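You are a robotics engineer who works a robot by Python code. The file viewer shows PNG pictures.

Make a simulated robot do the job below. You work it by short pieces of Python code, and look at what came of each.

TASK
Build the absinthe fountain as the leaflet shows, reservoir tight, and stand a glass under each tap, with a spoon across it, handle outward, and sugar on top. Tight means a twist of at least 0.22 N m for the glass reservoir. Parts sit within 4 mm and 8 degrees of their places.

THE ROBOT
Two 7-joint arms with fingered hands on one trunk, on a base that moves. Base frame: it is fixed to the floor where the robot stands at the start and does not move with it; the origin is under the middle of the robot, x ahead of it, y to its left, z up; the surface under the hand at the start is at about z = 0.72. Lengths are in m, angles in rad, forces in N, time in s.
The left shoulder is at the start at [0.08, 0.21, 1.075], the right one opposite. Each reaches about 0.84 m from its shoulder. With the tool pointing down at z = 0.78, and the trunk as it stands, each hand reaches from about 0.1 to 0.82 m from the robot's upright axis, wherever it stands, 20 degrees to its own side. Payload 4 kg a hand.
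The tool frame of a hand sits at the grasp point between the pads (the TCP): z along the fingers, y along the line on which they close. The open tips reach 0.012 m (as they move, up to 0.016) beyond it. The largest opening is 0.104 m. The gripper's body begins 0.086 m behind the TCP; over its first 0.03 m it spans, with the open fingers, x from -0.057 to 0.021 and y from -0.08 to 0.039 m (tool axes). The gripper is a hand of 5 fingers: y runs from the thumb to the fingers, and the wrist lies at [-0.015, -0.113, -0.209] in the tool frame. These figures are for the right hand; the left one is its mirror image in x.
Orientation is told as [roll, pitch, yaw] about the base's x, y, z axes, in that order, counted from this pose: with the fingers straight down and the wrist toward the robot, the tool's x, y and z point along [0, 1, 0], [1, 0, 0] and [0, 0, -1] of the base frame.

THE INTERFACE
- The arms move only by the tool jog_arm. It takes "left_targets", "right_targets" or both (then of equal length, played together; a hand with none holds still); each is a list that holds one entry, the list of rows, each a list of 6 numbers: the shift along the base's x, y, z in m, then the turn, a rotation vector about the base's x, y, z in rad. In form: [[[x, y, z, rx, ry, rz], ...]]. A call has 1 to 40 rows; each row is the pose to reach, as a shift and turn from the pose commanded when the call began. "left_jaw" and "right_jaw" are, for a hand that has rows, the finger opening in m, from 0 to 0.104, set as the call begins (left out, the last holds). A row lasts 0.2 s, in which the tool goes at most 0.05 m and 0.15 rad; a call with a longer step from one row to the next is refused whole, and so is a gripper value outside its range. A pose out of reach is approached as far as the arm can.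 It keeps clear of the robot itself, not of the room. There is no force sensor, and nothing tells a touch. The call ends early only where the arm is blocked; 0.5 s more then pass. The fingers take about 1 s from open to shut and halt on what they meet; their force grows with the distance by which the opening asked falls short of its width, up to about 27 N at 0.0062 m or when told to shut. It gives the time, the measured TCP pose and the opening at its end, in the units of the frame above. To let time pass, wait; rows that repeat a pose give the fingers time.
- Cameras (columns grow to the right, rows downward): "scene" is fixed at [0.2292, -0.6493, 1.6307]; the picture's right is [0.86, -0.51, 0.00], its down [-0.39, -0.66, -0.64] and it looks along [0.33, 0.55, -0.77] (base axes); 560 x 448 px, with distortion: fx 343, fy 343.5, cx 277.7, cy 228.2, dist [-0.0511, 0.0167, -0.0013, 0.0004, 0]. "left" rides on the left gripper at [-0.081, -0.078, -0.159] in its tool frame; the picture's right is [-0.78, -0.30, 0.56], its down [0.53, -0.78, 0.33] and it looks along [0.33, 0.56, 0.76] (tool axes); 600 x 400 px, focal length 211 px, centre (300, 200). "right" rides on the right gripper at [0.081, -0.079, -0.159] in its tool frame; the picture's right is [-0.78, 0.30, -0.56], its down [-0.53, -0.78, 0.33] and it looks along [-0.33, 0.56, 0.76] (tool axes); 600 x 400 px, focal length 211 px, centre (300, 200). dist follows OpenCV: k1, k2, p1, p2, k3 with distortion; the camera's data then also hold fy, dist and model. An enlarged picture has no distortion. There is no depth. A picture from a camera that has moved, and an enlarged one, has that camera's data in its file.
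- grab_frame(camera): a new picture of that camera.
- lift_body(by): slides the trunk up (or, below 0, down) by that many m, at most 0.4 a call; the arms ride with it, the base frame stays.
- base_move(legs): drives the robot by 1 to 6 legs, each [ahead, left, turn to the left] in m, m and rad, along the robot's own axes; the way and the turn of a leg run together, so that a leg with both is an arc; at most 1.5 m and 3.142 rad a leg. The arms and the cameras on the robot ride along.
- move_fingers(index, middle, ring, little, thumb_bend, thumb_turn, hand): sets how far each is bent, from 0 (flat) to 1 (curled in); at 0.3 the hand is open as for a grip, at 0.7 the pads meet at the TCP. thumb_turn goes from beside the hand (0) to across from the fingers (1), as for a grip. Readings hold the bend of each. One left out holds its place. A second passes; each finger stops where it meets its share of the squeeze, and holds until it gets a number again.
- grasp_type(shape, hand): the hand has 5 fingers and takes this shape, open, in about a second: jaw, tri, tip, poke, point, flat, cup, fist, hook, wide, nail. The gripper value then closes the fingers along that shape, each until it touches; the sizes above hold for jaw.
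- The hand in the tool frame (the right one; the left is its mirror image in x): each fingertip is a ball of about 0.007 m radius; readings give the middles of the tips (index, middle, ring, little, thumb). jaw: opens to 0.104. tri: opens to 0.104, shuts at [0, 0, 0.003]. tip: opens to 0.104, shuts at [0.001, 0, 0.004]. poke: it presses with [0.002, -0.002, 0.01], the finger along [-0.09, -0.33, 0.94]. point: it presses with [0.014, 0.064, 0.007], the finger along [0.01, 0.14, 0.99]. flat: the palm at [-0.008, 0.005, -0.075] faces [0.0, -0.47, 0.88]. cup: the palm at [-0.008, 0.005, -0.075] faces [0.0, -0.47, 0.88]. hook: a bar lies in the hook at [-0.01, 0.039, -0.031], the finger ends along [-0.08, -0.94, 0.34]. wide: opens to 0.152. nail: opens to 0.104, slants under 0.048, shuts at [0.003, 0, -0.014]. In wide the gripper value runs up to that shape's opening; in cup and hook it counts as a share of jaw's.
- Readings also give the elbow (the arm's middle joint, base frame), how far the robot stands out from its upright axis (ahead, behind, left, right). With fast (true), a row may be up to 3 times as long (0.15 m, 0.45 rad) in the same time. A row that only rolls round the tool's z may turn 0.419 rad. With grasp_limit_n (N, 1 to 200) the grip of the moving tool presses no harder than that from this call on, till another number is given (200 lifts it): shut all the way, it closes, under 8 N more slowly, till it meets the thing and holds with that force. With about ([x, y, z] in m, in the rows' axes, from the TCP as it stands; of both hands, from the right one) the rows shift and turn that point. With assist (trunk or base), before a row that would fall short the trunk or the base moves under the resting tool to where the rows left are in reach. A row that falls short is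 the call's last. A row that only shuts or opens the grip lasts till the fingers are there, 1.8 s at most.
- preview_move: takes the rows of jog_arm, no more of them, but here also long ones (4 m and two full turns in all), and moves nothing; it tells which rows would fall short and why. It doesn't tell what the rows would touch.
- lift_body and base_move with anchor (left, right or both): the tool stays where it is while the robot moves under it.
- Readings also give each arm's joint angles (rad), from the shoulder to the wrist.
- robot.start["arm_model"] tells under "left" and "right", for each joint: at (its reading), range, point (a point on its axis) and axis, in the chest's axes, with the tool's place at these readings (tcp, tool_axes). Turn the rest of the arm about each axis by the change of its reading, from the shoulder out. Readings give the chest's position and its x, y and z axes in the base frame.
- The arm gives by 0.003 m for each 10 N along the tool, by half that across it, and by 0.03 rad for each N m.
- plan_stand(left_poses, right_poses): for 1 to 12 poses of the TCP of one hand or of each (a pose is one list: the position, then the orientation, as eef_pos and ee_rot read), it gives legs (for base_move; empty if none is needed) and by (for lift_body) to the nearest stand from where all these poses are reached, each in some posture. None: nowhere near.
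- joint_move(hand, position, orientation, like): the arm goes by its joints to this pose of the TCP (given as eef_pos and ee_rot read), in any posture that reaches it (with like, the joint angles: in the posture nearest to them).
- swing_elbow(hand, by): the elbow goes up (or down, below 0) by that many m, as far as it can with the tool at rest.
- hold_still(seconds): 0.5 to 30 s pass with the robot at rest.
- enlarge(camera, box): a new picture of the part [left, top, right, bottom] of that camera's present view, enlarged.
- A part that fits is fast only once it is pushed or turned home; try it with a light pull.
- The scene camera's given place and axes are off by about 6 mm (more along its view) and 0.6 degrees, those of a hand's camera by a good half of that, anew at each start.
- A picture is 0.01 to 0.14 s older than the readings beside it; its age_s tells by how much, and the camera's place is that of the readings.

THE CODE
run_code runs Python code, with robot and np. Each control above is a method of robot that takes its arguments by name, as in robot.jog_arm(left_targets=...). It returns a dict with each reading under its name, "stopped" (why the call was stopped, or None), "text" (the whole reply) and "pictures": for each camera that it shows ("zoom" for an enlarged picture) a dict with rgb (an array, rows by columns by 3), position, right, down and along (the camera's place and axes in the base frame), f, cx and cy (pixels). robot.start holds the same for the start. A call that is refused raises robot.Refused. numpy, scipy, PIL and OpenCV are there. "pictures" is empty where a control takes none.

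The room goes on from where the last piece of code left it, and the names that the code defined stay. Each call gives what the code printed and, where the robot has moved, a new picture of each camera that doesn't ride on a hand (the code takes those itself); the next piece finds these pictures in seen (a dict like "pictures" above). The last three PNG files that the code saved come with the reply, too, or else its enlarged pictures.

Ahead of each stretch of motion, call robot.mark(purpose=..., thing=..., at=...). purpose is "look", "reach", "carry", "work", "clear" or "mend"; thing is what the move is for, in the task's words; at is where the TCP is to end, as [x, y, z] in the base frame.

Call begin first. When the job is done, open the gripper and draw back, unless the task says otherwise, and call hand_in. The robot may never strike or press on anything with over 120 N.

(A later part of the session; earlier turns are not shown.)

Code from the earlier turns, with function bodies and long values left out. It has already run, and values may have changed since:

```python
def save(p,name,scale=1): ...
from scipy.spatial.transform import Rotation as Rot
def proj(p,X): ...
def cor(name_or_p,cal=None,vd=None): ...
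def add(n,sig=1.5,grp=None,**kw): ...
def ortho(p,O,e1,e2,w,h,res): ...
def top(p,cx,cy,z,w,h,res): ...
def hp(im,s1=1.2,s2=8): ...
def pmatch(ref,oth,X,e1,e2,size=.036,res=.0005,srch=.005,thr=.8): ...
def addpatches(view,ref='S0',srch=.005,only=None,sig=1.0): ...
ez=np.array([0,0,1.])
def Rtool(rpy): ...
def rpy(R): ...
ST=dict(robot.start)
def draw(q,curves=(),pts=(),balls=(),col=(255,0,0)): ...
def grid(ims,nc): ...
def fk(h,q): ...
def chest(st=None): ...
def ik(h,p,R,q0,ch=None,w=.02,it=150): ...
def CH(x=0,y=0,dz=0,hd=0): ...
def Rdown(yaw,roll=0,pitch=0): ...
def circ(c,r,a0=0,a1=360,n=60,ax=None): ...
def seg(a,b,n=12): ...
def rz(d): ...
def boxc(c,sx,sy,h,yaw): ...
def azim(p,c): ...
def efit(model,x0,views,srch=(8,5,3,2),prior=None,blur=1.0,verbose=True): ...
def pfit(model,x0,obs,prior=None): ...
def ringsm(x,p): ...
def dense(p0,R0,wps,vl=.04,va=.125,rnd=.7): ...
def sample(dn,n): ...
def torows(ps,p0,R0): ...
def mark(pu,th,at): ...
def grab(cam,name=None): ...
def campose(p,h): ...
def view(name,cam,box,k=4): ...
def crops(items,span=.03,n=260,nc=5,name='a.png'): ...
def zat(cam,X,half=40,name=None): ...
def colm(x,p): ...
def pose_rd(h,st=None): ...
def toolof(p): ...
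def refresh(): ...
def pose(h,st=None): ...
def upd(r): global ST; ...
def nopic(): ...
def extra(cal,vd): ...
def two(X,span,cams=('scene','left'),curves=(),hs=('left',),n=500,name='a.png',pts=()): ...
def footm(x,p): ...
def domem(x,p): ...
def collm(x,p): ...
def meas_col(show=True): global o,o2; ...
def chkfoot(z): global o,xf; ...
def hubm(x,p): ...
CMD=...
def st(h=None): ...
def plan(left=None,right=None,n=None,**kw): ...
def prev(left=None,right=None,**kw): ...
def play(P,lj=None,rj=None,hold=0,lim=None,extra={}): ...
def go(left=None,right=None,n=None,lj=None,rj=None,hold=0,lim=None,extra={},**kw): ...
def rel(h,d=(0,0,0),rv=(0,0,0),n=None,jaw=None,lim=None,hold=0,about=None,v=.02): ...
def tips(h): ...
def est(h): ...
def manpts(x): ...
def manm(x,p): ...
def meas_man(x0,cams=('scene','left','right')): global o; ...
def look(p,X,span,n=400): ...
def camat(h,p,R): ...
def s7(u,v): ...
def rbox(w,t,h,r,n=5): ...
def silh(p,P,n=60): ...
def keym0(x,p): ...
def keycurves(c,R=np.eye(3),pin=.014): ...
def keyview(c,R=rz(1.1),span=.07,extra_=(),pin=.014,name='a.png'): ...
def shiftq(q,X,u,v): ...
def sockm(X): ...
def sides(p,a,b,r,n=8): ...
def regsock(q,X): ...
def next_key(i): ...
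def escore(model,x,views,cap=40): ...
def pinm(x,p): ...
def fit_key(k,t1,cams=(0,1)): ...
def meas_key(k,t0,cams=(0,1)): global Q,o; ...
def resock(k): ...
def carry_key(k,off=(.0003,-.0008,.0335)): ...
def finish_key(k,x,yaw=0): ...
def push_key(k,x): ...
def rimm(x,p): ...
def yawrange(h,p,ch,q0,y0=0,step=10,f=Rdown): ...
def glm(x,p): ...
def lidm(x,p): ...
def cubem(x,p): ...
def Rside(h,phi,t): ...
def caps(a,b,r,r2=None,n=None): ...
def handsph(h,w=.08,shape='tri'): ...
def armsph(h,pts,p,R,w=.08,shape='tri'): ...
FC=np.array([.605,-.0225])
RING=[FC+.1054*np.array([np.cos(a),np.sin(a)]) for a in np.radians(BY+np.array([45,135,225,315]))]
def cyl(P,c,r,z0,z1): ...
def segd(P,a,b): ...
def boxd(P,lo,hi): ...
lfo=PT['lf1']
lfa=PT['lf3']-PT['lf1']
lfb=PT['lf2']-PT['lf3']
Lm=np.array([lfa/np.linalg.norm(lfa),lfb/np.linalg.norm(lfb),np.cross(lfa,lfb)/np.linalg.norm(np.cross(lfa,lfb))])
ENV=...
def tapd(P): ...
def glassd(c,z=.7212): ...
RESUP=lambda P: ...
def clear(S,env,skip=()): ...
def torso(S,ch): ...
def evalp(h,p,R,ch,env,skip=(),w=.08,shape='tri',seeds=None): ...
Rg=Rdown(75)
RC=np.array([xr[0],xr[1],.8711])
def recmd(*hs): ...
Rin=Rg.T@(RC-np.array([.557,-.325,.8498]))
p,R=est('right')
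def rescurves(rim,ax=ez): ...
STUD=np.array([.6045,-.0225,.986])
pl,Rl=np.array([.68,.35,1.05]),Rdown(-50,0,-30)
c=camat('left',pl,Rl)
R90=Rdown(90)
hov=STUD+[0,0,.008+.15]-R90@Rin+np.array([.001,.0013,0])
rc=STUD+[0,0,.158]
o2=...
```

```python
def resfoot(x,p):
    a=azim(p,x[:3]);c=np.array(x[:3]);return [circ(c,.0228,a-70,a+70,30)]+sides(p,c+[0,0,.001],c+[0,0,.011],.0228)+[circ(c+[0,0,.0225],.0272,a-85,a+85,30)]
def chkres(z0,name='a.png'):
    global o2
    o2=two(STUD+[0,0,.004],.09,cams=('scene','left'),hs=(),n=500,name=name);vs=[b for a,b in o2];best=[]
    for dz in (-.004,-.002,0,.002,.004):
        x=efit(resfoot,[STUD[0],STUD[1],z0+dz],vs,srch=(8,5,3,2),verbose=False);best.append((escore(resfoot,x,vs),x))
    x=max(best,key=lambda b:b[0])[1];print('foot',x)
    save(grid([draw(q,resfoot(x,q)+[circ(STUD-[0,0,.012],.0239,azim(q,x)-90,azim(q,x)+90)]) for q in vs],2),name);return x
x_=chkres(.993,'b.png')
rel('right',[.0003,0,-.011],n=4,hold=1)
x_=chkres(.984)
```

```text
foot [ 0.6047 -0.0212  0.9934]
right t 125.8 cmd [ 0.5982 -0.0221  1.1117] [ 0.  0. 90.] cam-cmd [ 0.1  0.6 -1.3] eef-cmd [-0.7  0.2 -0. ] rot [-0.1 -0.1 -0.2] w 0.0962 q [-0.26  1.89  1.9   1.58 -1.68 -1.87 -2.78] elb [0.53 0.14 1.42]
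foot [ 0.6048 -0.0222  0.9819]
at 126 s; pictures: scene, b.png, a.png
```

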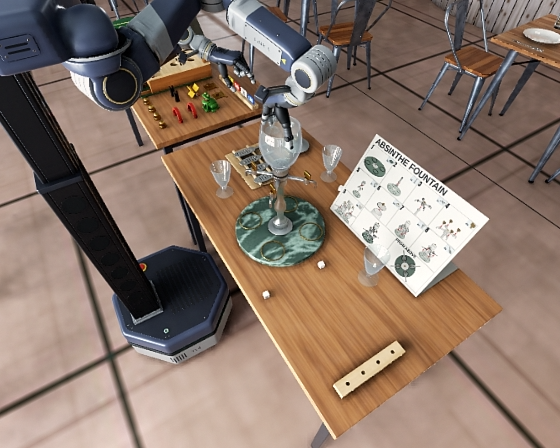

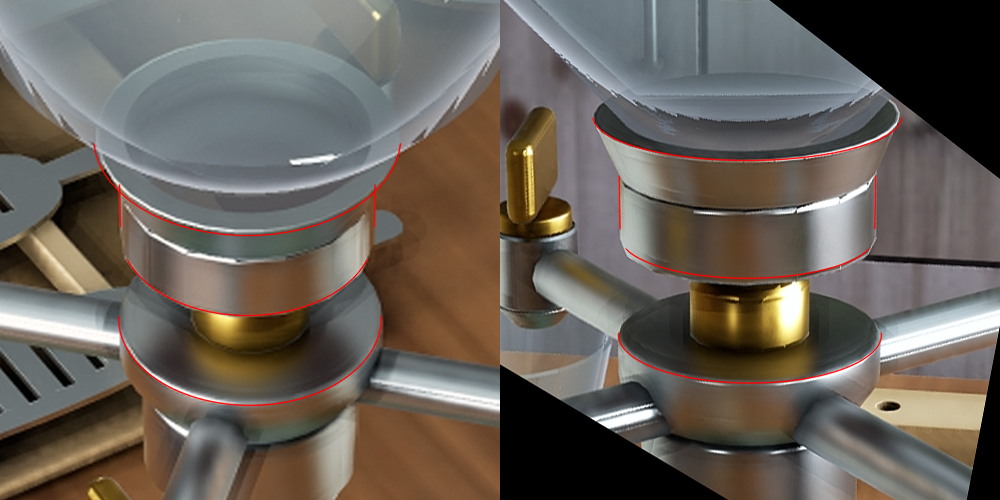

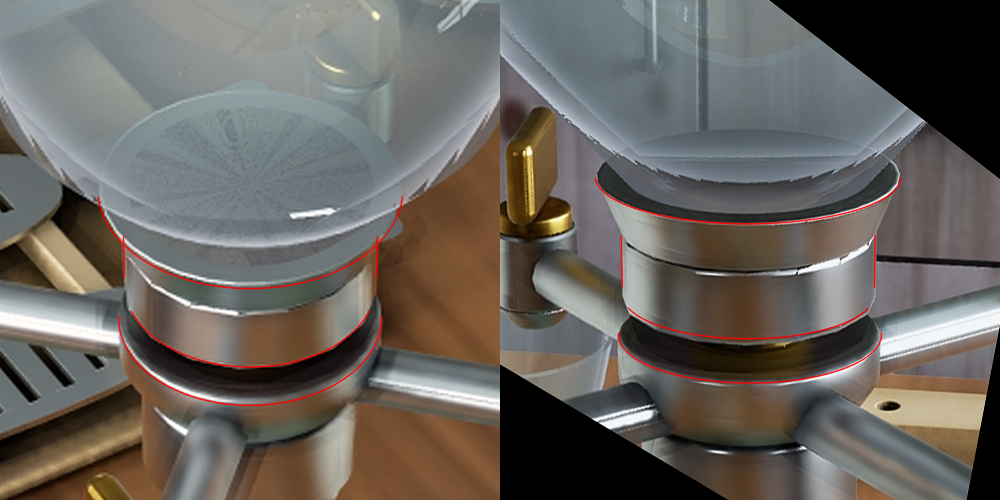

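```python
rel('right',[0,0,-.005],n=2,hold=1)
x_=chkres(.978)
```

```text
right t 126.5 cmd [ 0.5982 -0.0221  1.1067] [ 0.  0. 90.] cam-cmd [-0.2  1.9  4.3] eef-cmd [-0.9  0.4  4.6] rot [ 0.1 -0.1 -0.1] w 0.0962 q [-0.26  1.88  1.9   1.57 -1.67 -1.87 -2.78] elb [0.53 0.14 1.42]
foot [ 0.6048 -0.0219  0.9818]
at 127 s; pictures: scene, a.png
```

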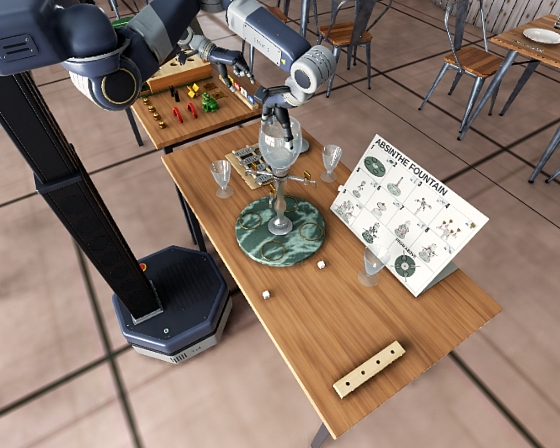

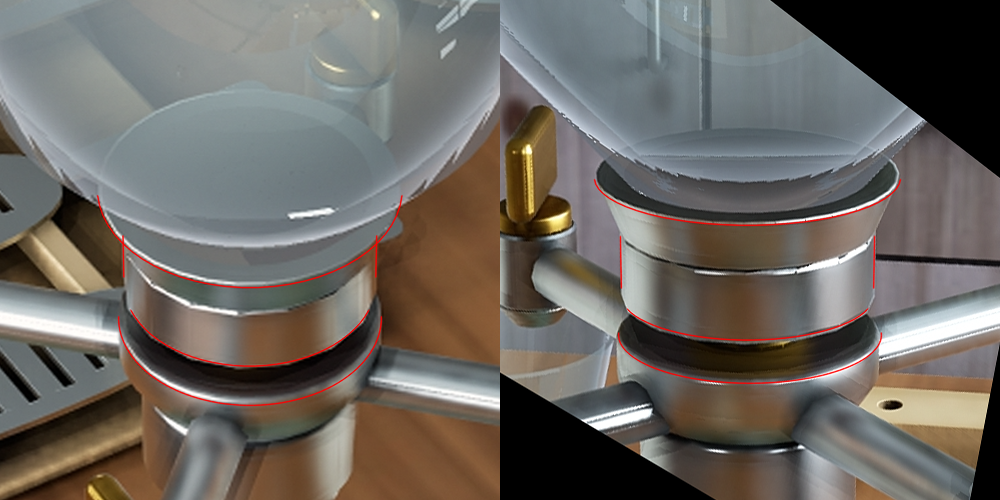

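```python
AX=np.array([.6053,-.0228,0])
def turn(deg,dz,step=8.4,lim=None,jaw=None,hold=1,dz0=0,extra={}):
    p,R=CMD['right'];n=max(1,int(np.ceil(abs(deg)/step)));fs=list(np.arange(1,n+1)/n)
    if n>4: n+=1;fs=list(np.cumsum([.5]+[1]*(n-2)+[.5])/(n-1))
    ps=[]
    for i,f in enumerate(fs):
        Q=rz(deg*f);c=AX+[0,0,p[2]];ps.append((c+Q@(p-c)+[0,0,dz*f+dz0*min(1,(i+1)/2)],Q@R))
    P={'right':ps}
    # keep each call under half a turn, so that the rows' turns stay unambiguous
    return play(P,rj=jaw,hold=hold,lim=lim,extra=extra)
def torows(ps,p0,R0):
    out=[];last=np.zeros(3)
    for p,R in ps:
        rv=Rot.from_matrix(R@R0.T).as_rotvec();a=np.linalg.norm(rv)
        if a>1e-6:
            c=[rv/a*(a+2*np.pi*k) for k in (-1,0,1)];rv=min(c,key=lambda v:np.linalg.norm(v-last))
        last=rv;out.append([float(x) for x in np.r_[p-p0,rv]])
    return out
def allow(): print([l for l in ST['text'].split('\n') if 'allow' in l])
allow()
mark('work','glass reservoir',[.605,-.022,1.105])
turn(-120,-.0013,dz0=.003,lim=11);allow()
x_=chkres(.980)
```

```text
["right joints allow a turn about the tool's z of: [0.524, -0.349]"]
right t 130.4 cmd [ 0.6095 -0.017   1.1084] [  0.   0. -30.] cam-cmd [-0.3  2.1  2.1] eef-cmd [1.5 2.5 4.1] rot [-0.  -0.1 -0. ] w 0.1052 q [-1.01  1.68  1.64  2.18 -1.16 -0.96 -0.81] elb [0.4  0.31 1.36]
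["right joints allow a turn about the tool's z of: [3.316, -2.443]"]
foot [ 0.6038 -0.0207  0.9804]
at 130 s; pictures: scene, a.png
```

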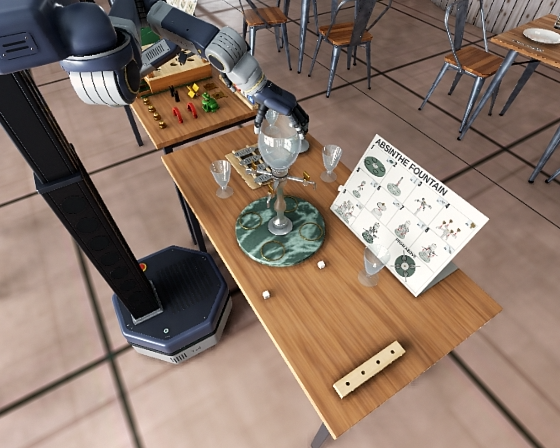

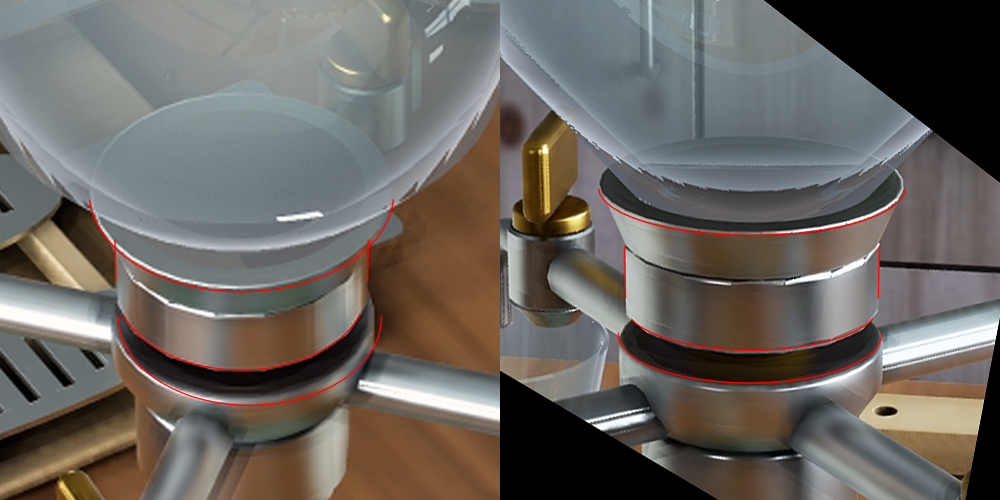

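```python
def turnposes(deg,dz,step=8.4,shift=(0,0,0),dz0=0):
    p,R=CMD['right'];n=max(1,int(np.ceil(abs(deg)/step)));fs=list(np.arange(1,n+1)/n)
    if n>4: n+=1;fs=list(np.cumsum([.5]+[1]*(n-2)+[.5])/(n-1))
    c=AX+[0,0,p[2]]
    return [(c+rz(deg*f)@(p-c)+[0,0,dz*f]+(np.array(shift)+[0,0,dz0])*min(1,(i+1)/2),rz(deg*f)@R) for i,f in enumerate(fs)]
def turn(deg,dz,step=8.4,lim=None,jaw=None,hold=1,dz0=0,shift=(0,0,0),extra={},check=True):
    global AX
    ps=turnposes(deg,dz,step,shift,dz0)
    if check:
        t=robot.preview_move(right_targets=[torows(ps,*CMD['right'])[-40:]])['text']
        if not t.startswith('every row is in reach'): print(t);return
    AX=AX+shift
    return play({'right':ps},rj=jaw,hold=hold,lim=lim,extra=extra)
turn(-170,-.0012,shift=(.0004,-.0012,0));allow()
x_=chkres(.979)
```

```text
right t 135.2 cmd [ 0.6026 -0.0305  1.1072] [  0.   0. 160.] cam-cmd [-0.1  2.6  4.6] eef-cmd [-1.2  1.3  4.1] rot [-0.  -0.4  0.2] w 0.0959 q [-0.39  1.75  1.82  1.25 -2.12 -1.96  2.63] elb [0.52 0.17 1.38]
["right joints allow a turn about the tool's z of: [0.349, -1.222]"]
foot [ 0.6051 -0.0216  0.9734]
at 135 s; pictures: scene, a.png
```

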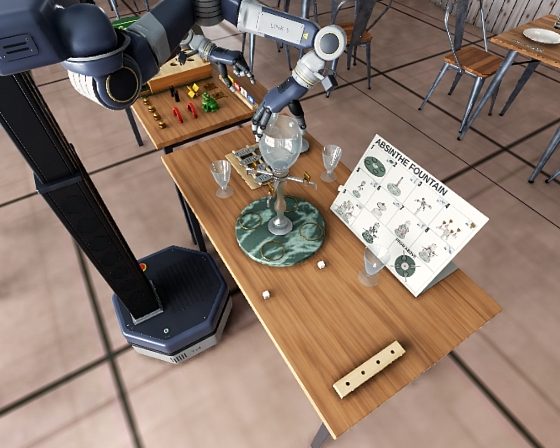

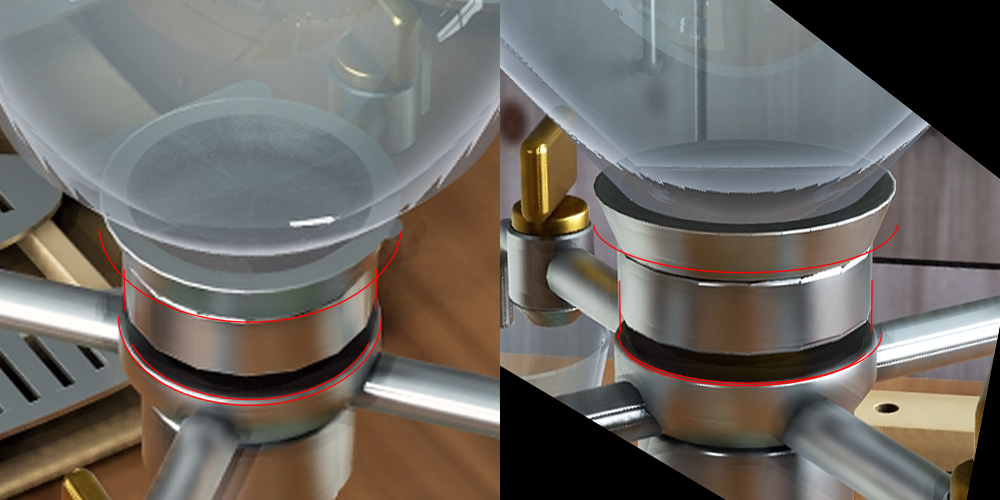

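```python
def joint_pics():
    return [b['rgb'][130:480] for a,b in two(STUD+[0,0,.002],.062,cams=('scene','left'),hs=(),n=600,name='a.png')]
J0=joint_pics();print(ST['right_fingertips'],ST['right_bend'])
turn(-9,0,step=4.5)
J1=joint_pics();save(grid(J0+J1,2),'a.png')
o=two(STUD+[0,0,.11],.16,cams=('scene','right'),hs=('right',),n=500,name='b.png')
```

```text
[[0.0056, 0.0598, 0.0022], [-0.0113, 0.0556, 0.0039], [-0.0267, 0.0557, 0.0006], [-0.043, 0.0524, -0.0165], [0.0003, -0.0583, 0.0015]] [0.29, 0.32, 0.34, 0.37, 0.36, 0.97]
right t 135.9 cmd [ 0.6016 -0.0299  1.1072] [  0.   0. 151.] cam-cmd [-1.8  1.6  4.4] eef-cmd [-0.8  0.5  4.9] rot [-0.3 -0.1  0.4] w 0.0958 q [-0.34  1.79  1.89  1.26 -2.11 -1.95  2.78] elb [0.53 0.16 1.39]
at 136 s; pictures: scene, a.png, b.png
```

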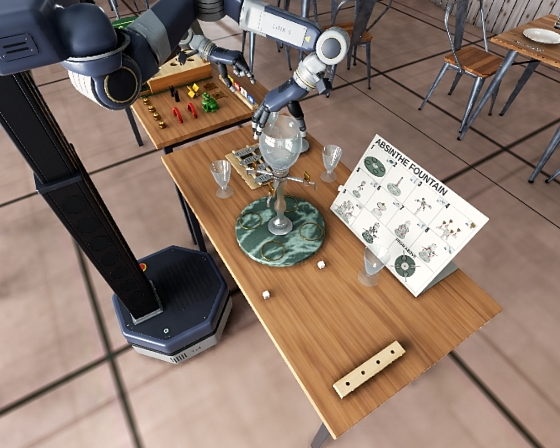

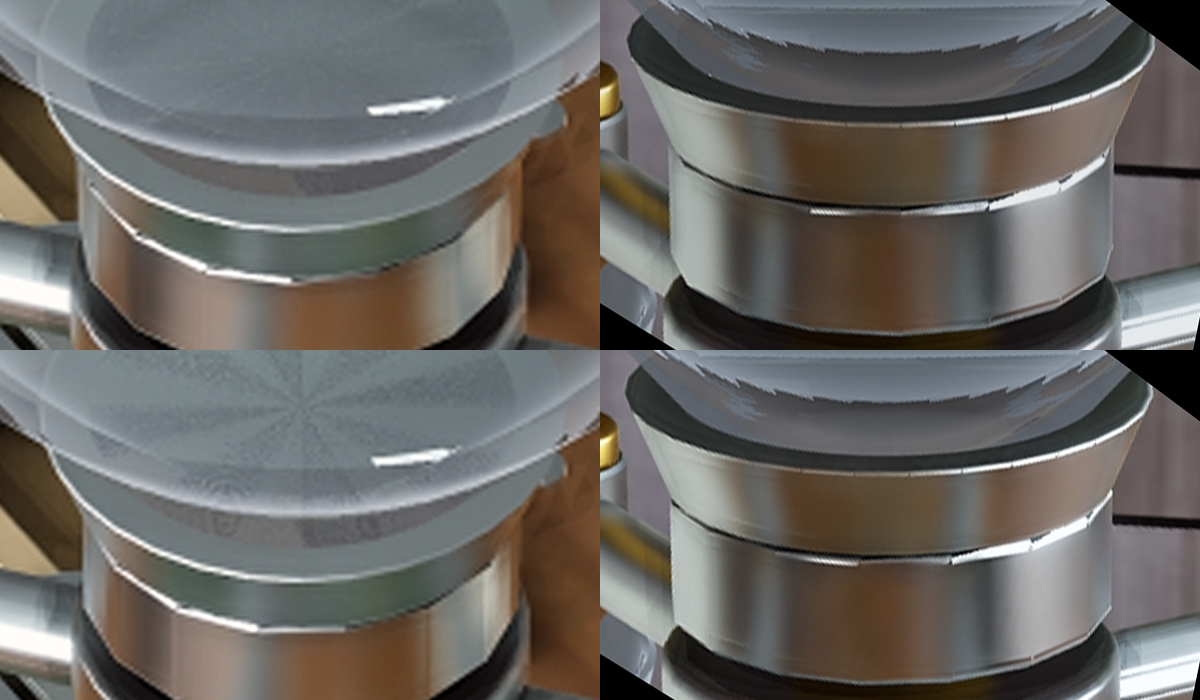

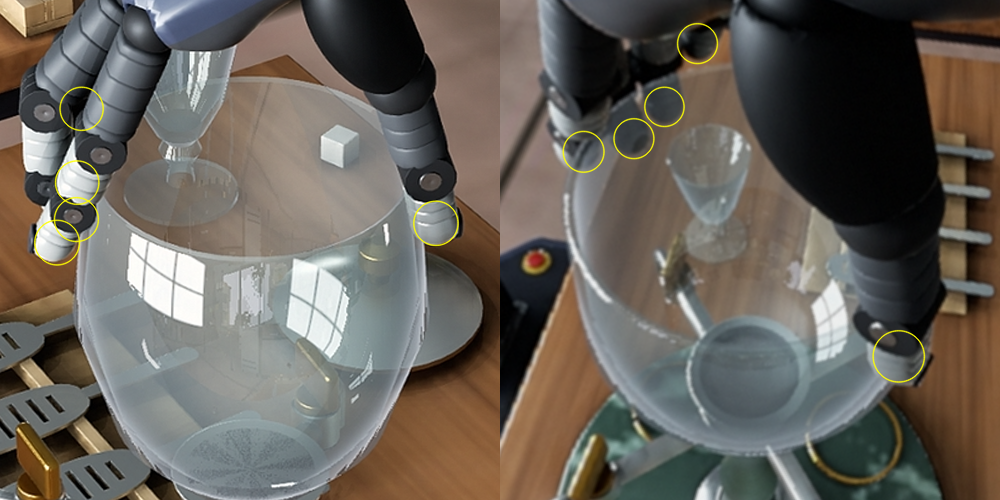

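```python
def jm(x,p):
    """x: hub xyz, tilt(2) | cup xyz, tilt(2)"""
    a=azim(p,x[:3]);h=np.array(x[:3]);c=np.array(x[5:8]);ah=np.r_[x[3:5],1];ac=np.r_[x[8:10],1];ac=ac/np.linalg.norm(ac)
    w=100 if p['cam']=='left' else 80
    return [circ(h,.0237,a-90,a+90,40,ax=ah),circ(c,.0271,a-w,a+w,50,ax=ac)]+sides(p,c-ac*.011,c-ac*.020,.0227)+sides(p,c-ac*.001,c-ac*.0015,.0270,3)
JX=[];JP=[]
def joint(gap,name='a.png'):
    o2=two(STUD+[0,0,.004],.08,cams=('scene','left'),hs=(),n=560,name=name);vs=[b for a,b in o2];best=[];JP.append(vs)
    for dz in (-.0012,0,.0012):
      for dx,dy in ((0,0),(-.0012,.0012),(.0012,-.0012),(.0012,.0012),(-.0012,-.0012)):
        x0=np.r_[STUD[:2]+[dx,dy],.974,0,0,STUD[:2]+[dx,dy],.974+.0228+gap+dz,0,0]
        x=efit(jm,x0,vs,srch=(7,4,3,2),prior=[1,1,.002,.02,.02,1,1,1,.03,.03],verbose=False);best.append((escore(jm,x,vs),x))
    x=max(best,key=lambda b:b[0])[1];JX.append(x)
    print('hub',x[:3],'gap mm %.2f'%((x[7]-x[2]-.0228)*1e3),'offset',((x[5:7]-x[:2])*1e3).round(1),'tilt hub',np.degrees(x[3:5]).round(1),'cup',np.degrees(x[8:10]).round(1))
    ims=[draw(q,jm(x,q))[90:490] for q in vs];save(grid(ims,2),name);return ims
A=joint(.006)
rel('right',[0,0,.007],n=2,hold=1)
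B=joint(.0065);save(grid(A+B,2),'a.png')
save(ortho(cor('S0'),lfo+lfa*.14+lfb*.47,Lm[0],-Lm[1],560,480,.0002),'b.png')
```

```text
hub [ 0.6053 -0.0212  0.9742] gap mm 5.66 offset [-0.  -0.4] tilt hub [-0.5 -0.8] cup [ 0.1 -0.7]
right t 137.0 cmd [ 0.6016 -0.0299  1.1142] [  0.   0. 151.] cam-cmd [ 0.1  1.2 -2. ] eef-cmd [-0.1  0.6 -0.6] rot [-0.   0.1  0.3] w 0.0959 q [-0.34  1.8   1.88  1.26 -2.11 -1.96  2.78] elb [0.53 0.16 1.4 ]
hub [ 0.6054 -0.0215  0.9746] gap mm 5.99 offset [0.5 0. ] tilt hub [-0.9 -0.6] cup [ 0.4 -1.7]
at 137 s; pictures: scene, a.png, b.png
```

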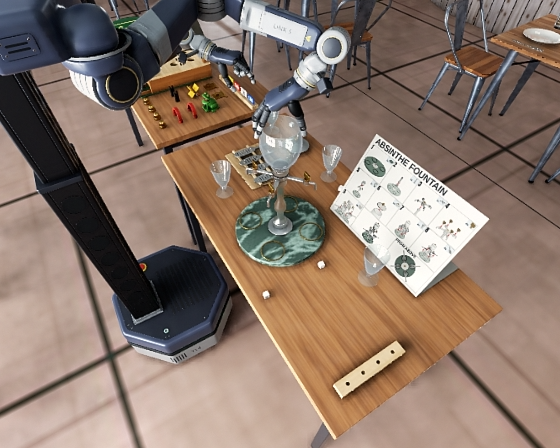

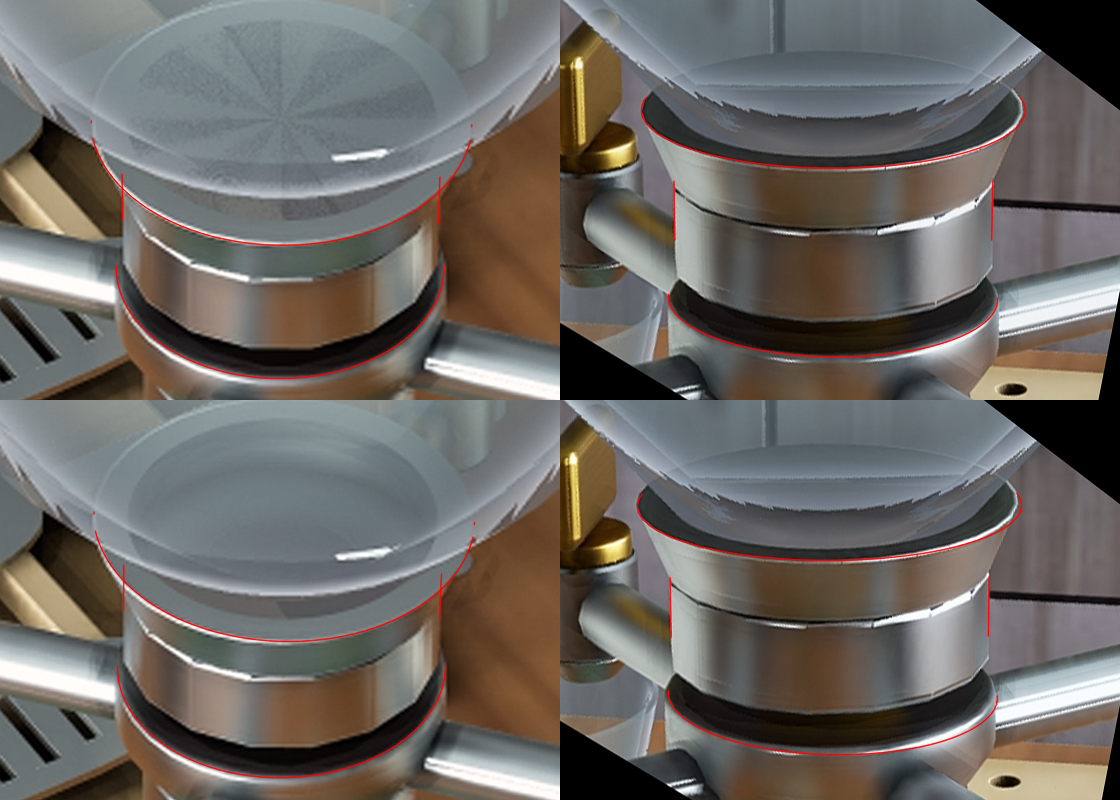

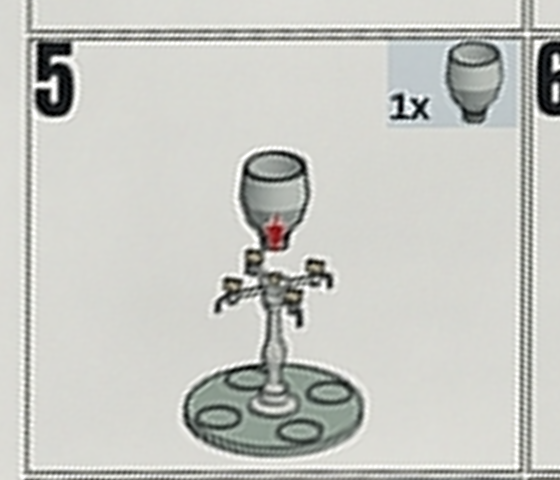

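```python
def rewind(deg,lim=10):
    rel('right',[0,0,-.001],n=1,jaw=.135,hold=2)
    turn(deg,0,step=15,hold=1,extra={'fast':True},check=False)
    rel('right',[0,0,0],n=1,jaw=0.0,hold=2,lim=lim);print(ST['right_fingertips'])
rewind(295);allow()
A=joint(.0057)
```

```text
right t 138.7 cmd [ 0.6016 -0.0299  1.1132] [  0.   0. 151.] cam-cmd [0.9 2.8 0. ] eef-cmd [0.1 1.6 1.9] rot [-0.1  0.   0.4] w 0.1344 q [-0.34  1.8   1.88  1.26 -2.11 -1.96  2.78] elb [0.53 0.16 1.39]
right t 143.4 cmd [ 0.5986 -0.0228  1.1132] [ 0.  0. 86.] cam-cmd [-0.1  1.4  1. ] eef-cmd [-0.1  0.7  1. ] rot [0.1 0.2 0.2] w 0.1344 q [-0.26  1.88  1.88  1.6  -1.64 -1.87 -2.74] elb [0.52 0.14 1.42]
right t 145.6 cmd [ 0.5986 -0.0228  1.1132] [ 0.  0. 86.] cam-cmd [0.  2.8 1.6] eef-cmd [-2.   1.5  0.8] rot [ 0.3  0.3 -0. ] w 0.0964 q [-0.26  1.88  1.88  1.59 -1.64 -1.88 -2.73] elb [0.52 0.14 1.42]
[[0.0072, 0.0595, 0.0018], [-0.0109, 0.0543, 0.0044], [-0.027, 0.0526, 0.0015], [-0.0419, 0.0494, -0.0161], [0.0, -0.0599, 0.0007]]
["right joints allow a turn about the tool's z of: [0.524, -0.349]"]
hub [ 0.6047 -0.0223  0.9747] gap mm 5.92 offset [0.5 0.1] tilt hub [-0.9 -0.7] cup [-0.5 -2. ]
at 146 s; pictures: scene, a.png
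```

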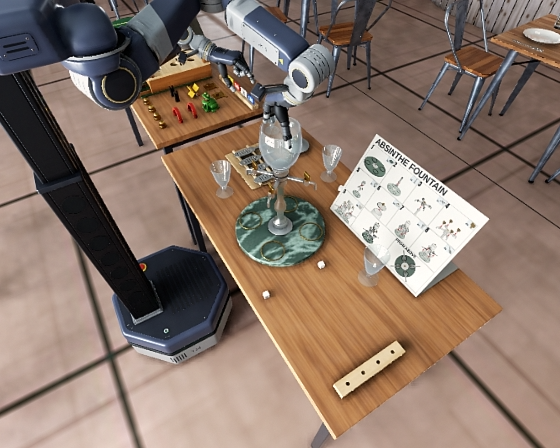

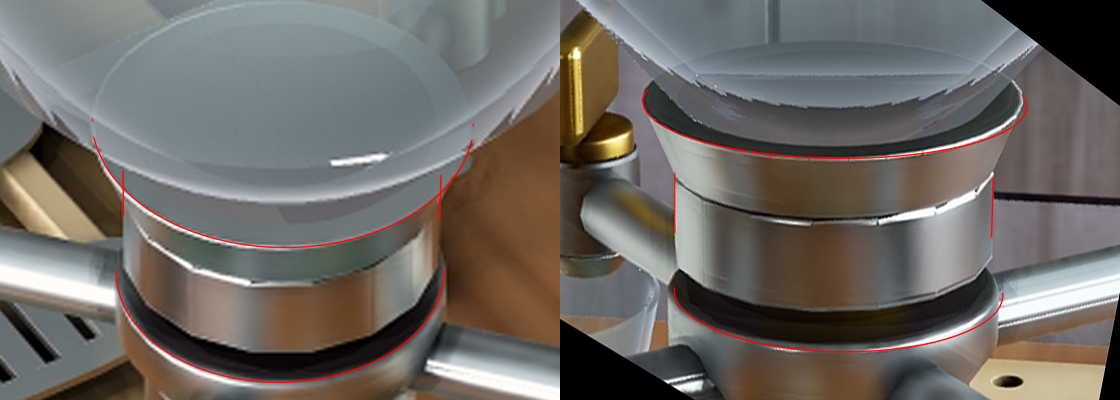

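```python
turn(-150,-.001,dz0=-.001,shift=(.0003,-.0005,0))
A=joint(.005)
```

```text
right t 150.0 cmd [ 0.6127 -0.022   1.1112] [  0.   0. -64.] cam-cmd [-0.2  0.6  2.1] eef-cmd [0.1 0.8 3.2] rot [-0.2 -0.2 -0.2] w 0.0955 q [-1.1   1.6   1.58  2.   -1.75 -0.92  0.27] elb [0.38 0.32 1.32]
hub [ 0.6053 -0.0209  0.9744] gap mm 5.37 offset [ 0.3 -0.7] tilt hub [-1.1 -2.8] cup [-0.5 -1.9]
at 150 s; pictures: scene, a.png
```

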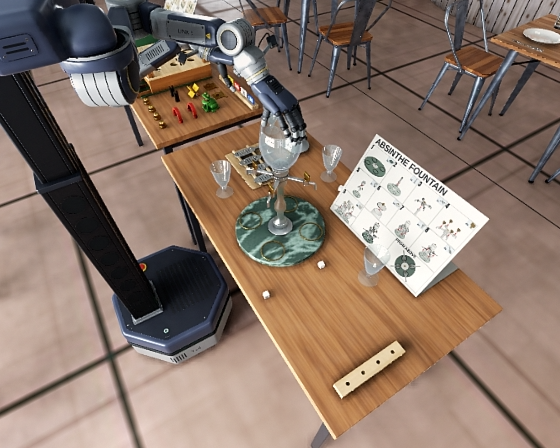

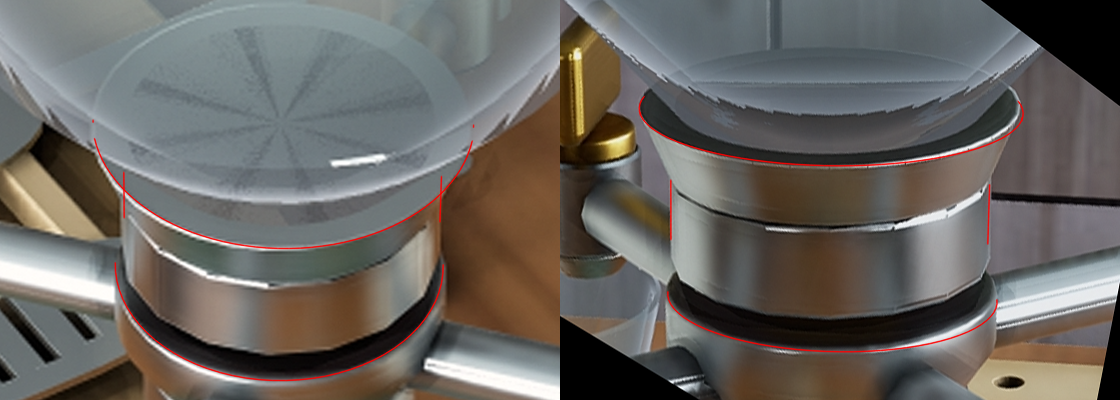

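```python
def gap2(x,vs):
    out=[]
    for p in vs:
        a=azim(p,x[:3]);c=jm(x,p);h=circ(x[:3],.0237,a,a,1,ax=np.r_[x[3:5],1])[0];k=circ(x[5:8],.0271,a,a,1,ax=np.r_[x[8:10],1])[0]
        f=lambda g:(proj(p,circ(x[:3],.0237,a,a,1))-proj(p,circ(x[:3]+[0,0,.0228+g],.0271,a,a,1)))[0,1]
        d=(proj(p,h)-proj(p,k))[0,1];out.append((d-f(0))/(f(.005)-f(0))*5)
    return np.round(out,2),round(np.mean(out),2)
turn(-142,-.0008)
A=joint(.0045)
for x,vs in zip(JX,JP): print(gap2(x,vs))
```

```text
right t 154.0 cmd [ 0.6022 -0.0306  1.1104] [  0.   0. 154.] cam-cmd [-0.3  2.8  2.3] eef-cmd [-2.4  1.   3.1] rot [-0.1  0.4 -0.1] w 0.0954 q [-0.35  1.78  1.87  1.25 -2.12 -1.96  2.74] elb [0.52 0.16 1.39]
hub [ 0.6053 -0.0212  0.9744] gap mm 4.56 offset [ 0.1 -0.2] tilt hub [-1.  -2.2] cup [-0.3 -2. ]
(array([5.46, 5.86]), np.float64(5.66))
(array([6.01, 6.66]), np.float64(6.34))
(array([5.75, 6.58]), np.float64(6.16))
(array([5.23, 5.45]), np.float64(5.34))
(array([4.51, 4.77]), np.float64(4.64))
at 154 s; pictures: scene, a.png
```

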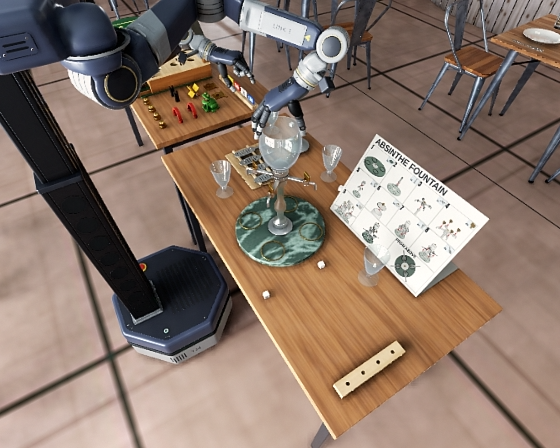

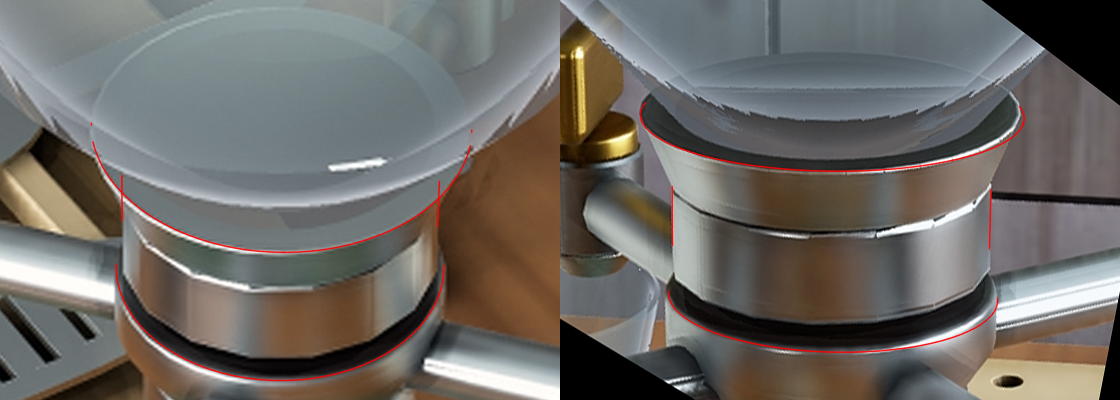

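```python
def rewind(deg,lim=7,dz=0):
    rel('right',[0,0,dz],n=1,jaw=.128,hold=1)
    turn(deg,0,step=16,hold=0,extra={'fast':True},check=False)
    rel('right',[0,0,0],n=1,jaw=0.0,hold=2,lim=lim);print(ST['right_fingertips'])
rewind(294)
turn(-294,-.0016)
A=joint(.003);print(gap2(JX[-1],JP[-1]))
```

```text
right t 155.7 cmd [ 0.6022 -0.0306  1.1104] [  0.   0. 154.] cam-cmd [-0.3  1.3  0.3] eef-cmd [-0.3  1.6  1.3] rot [-0.2  0.1 -0. ] w 0.1286 q [-0.35  1.78  1.87  1.25 -2.11 -1.96  2.74] elb [0.52 0.16 1.39]
right t 160.1 cmd [ 0.5989 -0.0235  1.1104] [ 0.  0. 88.] cam-cmd [0.9 2.3 0.6] eef-cmd [0.4 0.9 0.9] rot [-0.1  0.1  0.3] w 0.1286 q [-0.26  1.89  1.9   1.58 -1.66 -1.86 -2.76] elb [0.53 0.14 1.42]
right t 162.4 cmd [ 0.5989 -0.0235  1.1104] [ 0.  0. 88.] cam-cmd [0.5 3.5 1.5] eef-cmd [0.2 1.3 1.3] rot [-0.1  0.1  0.1] w 0.0981 q [-0.26  1.89  1.89  1.58 -1.66 -1.86 -2.76] elb [0.53 0.14 1.42]
[[0.0049, 0.0596, 0.0025], [-0.0108, 0.057, 0.0049], [-0.0279, 0.0529, -0.0002], [-0.0431, 0.0589, -0.0201], [0.0006, -0.0585, 0.002]]
right t 170.2 cmd [ 0.6022 -0.0306  1.1088] [  0.   0. 154.] cam-cmd [0.1 3.7 1.9] eef-cmd [-1.   2.8  3.2] rot [-0.1 -0.1 -0.1] w 0.1014 q [-0.36  1.76  1.84  1.25 -2.09 -1.98  2.73] elb [0.53 0.17 1.38]
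hub [ 0.6033 -0.0239  0.9754] gap mm 2.88 offset [-0.1 -0.2] tilt hub [-0.6  2.4] cup [0.1 2. ]
(array([2.76, 3.03]), np.float64(2.9))
at 170 s; pictures: scene, a.png
```

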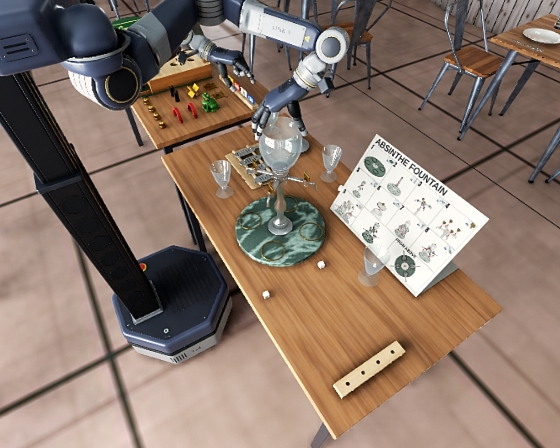

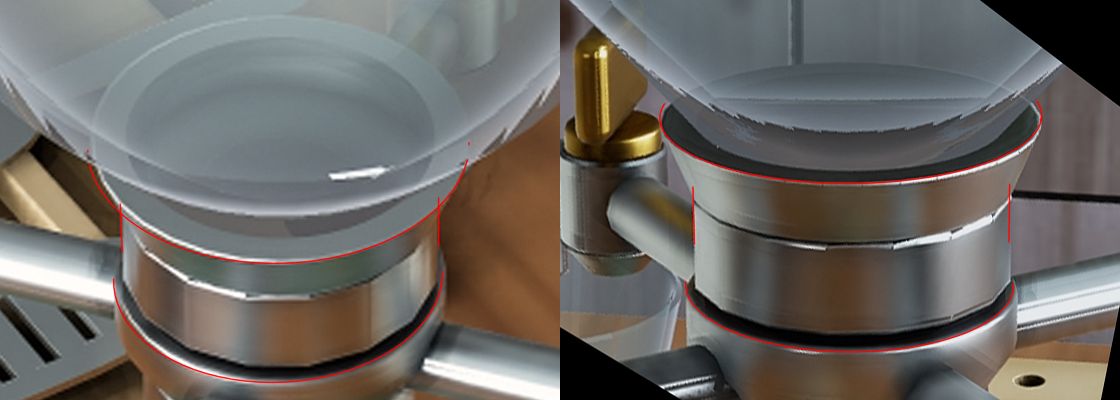

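```python
rewind(294)
turn(-294,-.0016,shift=(0,-.001,0))
A=joint(.0013);print(gap2(JX[-1],JP[-1]))
```

```text
right t 171.8 cmd [ 0.6022 -0.0306  1.1088] [  0.   0. 154.] cam-cmd [0.6 2.  0.1] eef-cmd [-0.9  1.4  1. ] rot [ 0. -0.  0.] w 0.1287 q [-0.36  1.76  1.84  1.25 -2.09 -1.98  2.73] elb [0.53 0.17 1.38]
right t 176.6 cmd [ 0.5989 -0.0235  1.1088] [ 0.  0. 88.] cam-cmd [-0.5  0.  -1.2] eef-cmd [0.1 1.4 1.1] rot [-0.2  0.1  0.4] w 0.1288 q [-0.26  1.87  1.89  1.58 -1.65 -1.87 -2.77] elb [0.53 0.14 1.42]
right t 178.4 cmd [ 0.5989 -0.0235  1.1088] [ 0.  0. 88.] cam-cmd [0.6 1.7 1.4] eef-cmd [-0.6  0.5  2.4] rot [-0.1  0.1  0.1] w 0.1037 q [-0.26  1.87  1.89  1.58 -1.65 -1.87 -2.76] elb [0.53 0.14 1.42]
[[0.0053, 0.0602, 0.0013], [-0.0117, 0.0585, 0.0043], [-0.0269, 0.0547, 0.0002], [-0.043, 0.054, -0.0186], [0.0003, -0.0616, 0.0012]]
right t 186.3 cmd [ 0.6022 -0.0316  1.1072] [  0.   0. 154.] cam-cmd [-2.1 -0.4  1.1] eef-cmd [-2.3 -1.8  1.4] rot [-0.2  0.6  0.5] w 0.0957 q [-0.35  1.75  1.84  1.24 -2.1  -1.98  2.72] elb [0.53 0.16 1.38]
hub [ 0.6039 -0.0203  0.9741] gap mm -0.18 offset [-0.5 -1.4] tilt hub [-0.1  0.2] cup [-0.4 -0.3]
(array([-1.75,  0.47]), np.float64(-0.64))
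at 186 s; pictures: scene, a.png
```

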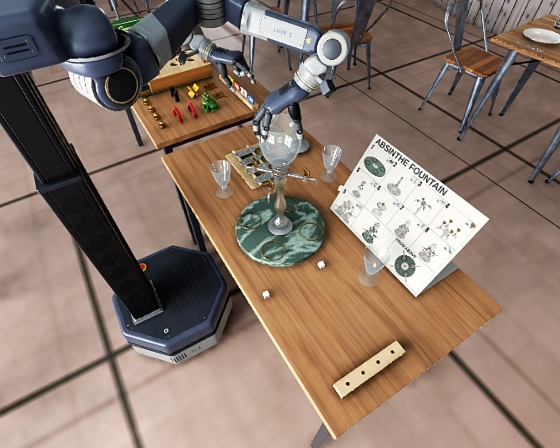

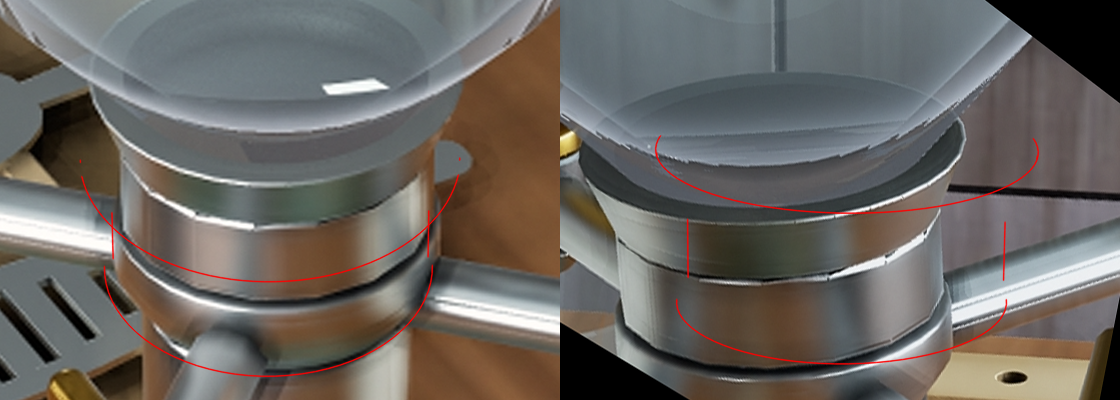

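```python
def fountain_curves(): return [circ([*c,.7368],.0379) for c in RING]+[seg([*FC,.75],[*FC,1.13],2),circ([*FC,.9398],.017),circ([*FC,.7686],.024)]
o=two([*FC,.93],.46,cams=('scene','left'),hs=(),n=800,curves=fountain_curves())
o2=two([*FC,.76],.1,cams=('scene','left'),hs=(),n=450,curves=fountain_curves()[-1:],name='b.png')
o3=two([*FC,.945],.1,cams=('scene','left'),hs=(),n=450,curves=fountain_curves()[-2:-1],name='c.png')
print(ST['right_fingertips'])
```

```text
[[0.0062, 0.0491, 0.0057], [-0.0086, 0.0535, 0.004], [-0.0263, 0.0548, 0.0006], [-0.0435, 0.0602, -0.0211], [0.0002, -0.0501, 0.003]]
at 186 s; pictures: a.png, b.png, c.png
```

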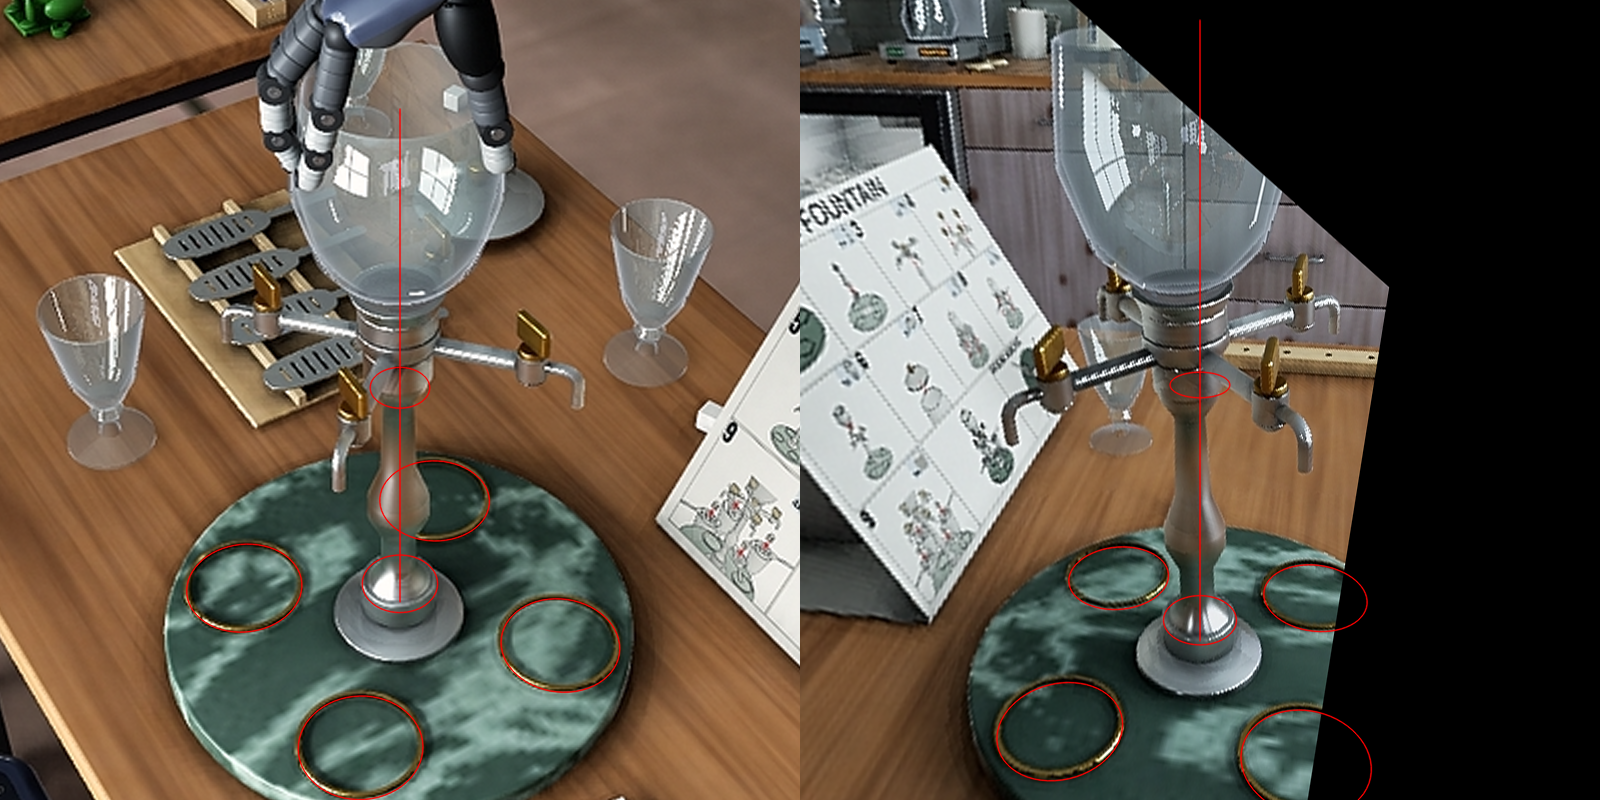

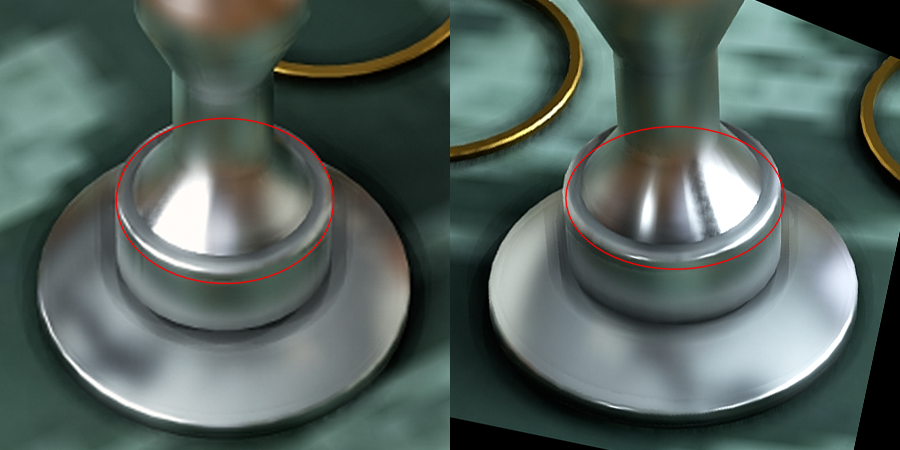

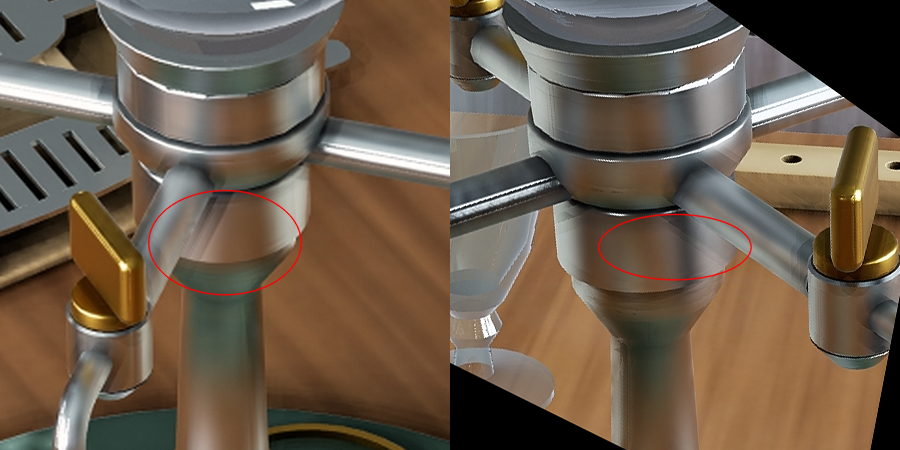

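```python
mark('mend','glass reservoir',CMD['right'][0])
rel('right',[0,0,0],n=1,jaw=.11,hold=2)
rel('right',[0,0,0],n=1,jaw=.135,hold=3)
o=two([*FC,.93],.46,cams=('scene','left'),hs=(),n=700,curves=fountain_curves(),name='b.png')
A=joint(.001);print(gap2(JX[-1],JP[-1]))
```

```text
right t 188.3 cmd [ 0.6022 -0.0316  1.1072] [  0.   0. 154.] cam-cmd [ 0.7  1.7 -0.2] eef-cmd [-0.8  1.8  0.9] rot [ 0.  -0.1  0.1] w 0.1096 q [-0.35  1.75  1.84  1.25 -2.08 -1.98  2.72] elb [0.53 0.17 1.38]
right t 190.2 cmd [ 0.6022 -0.0316  1.1072] [  0.   0. 154.] cam-cmd [ 0.7  1.8 -0.3] eef-cmd [-0.8  1.8  0.9] rot [ 0.  -0.   0.1] w 0.1352 q [-0.35  1.75  1.84  1.25 -2.08 -1.98  2.72] elb [0.53 0.17 1.38]
hub [ 0.6046 -0.0222  0.9749] gap mm 1.57 offset [-0.2  0.2] tilt hub [-1.5 -1.3] cup [-1.  -1.9]
(array([1.38, 1.87]), np.float64(1.63))
at 190 s; pictures: scene, b.png, a.png
```

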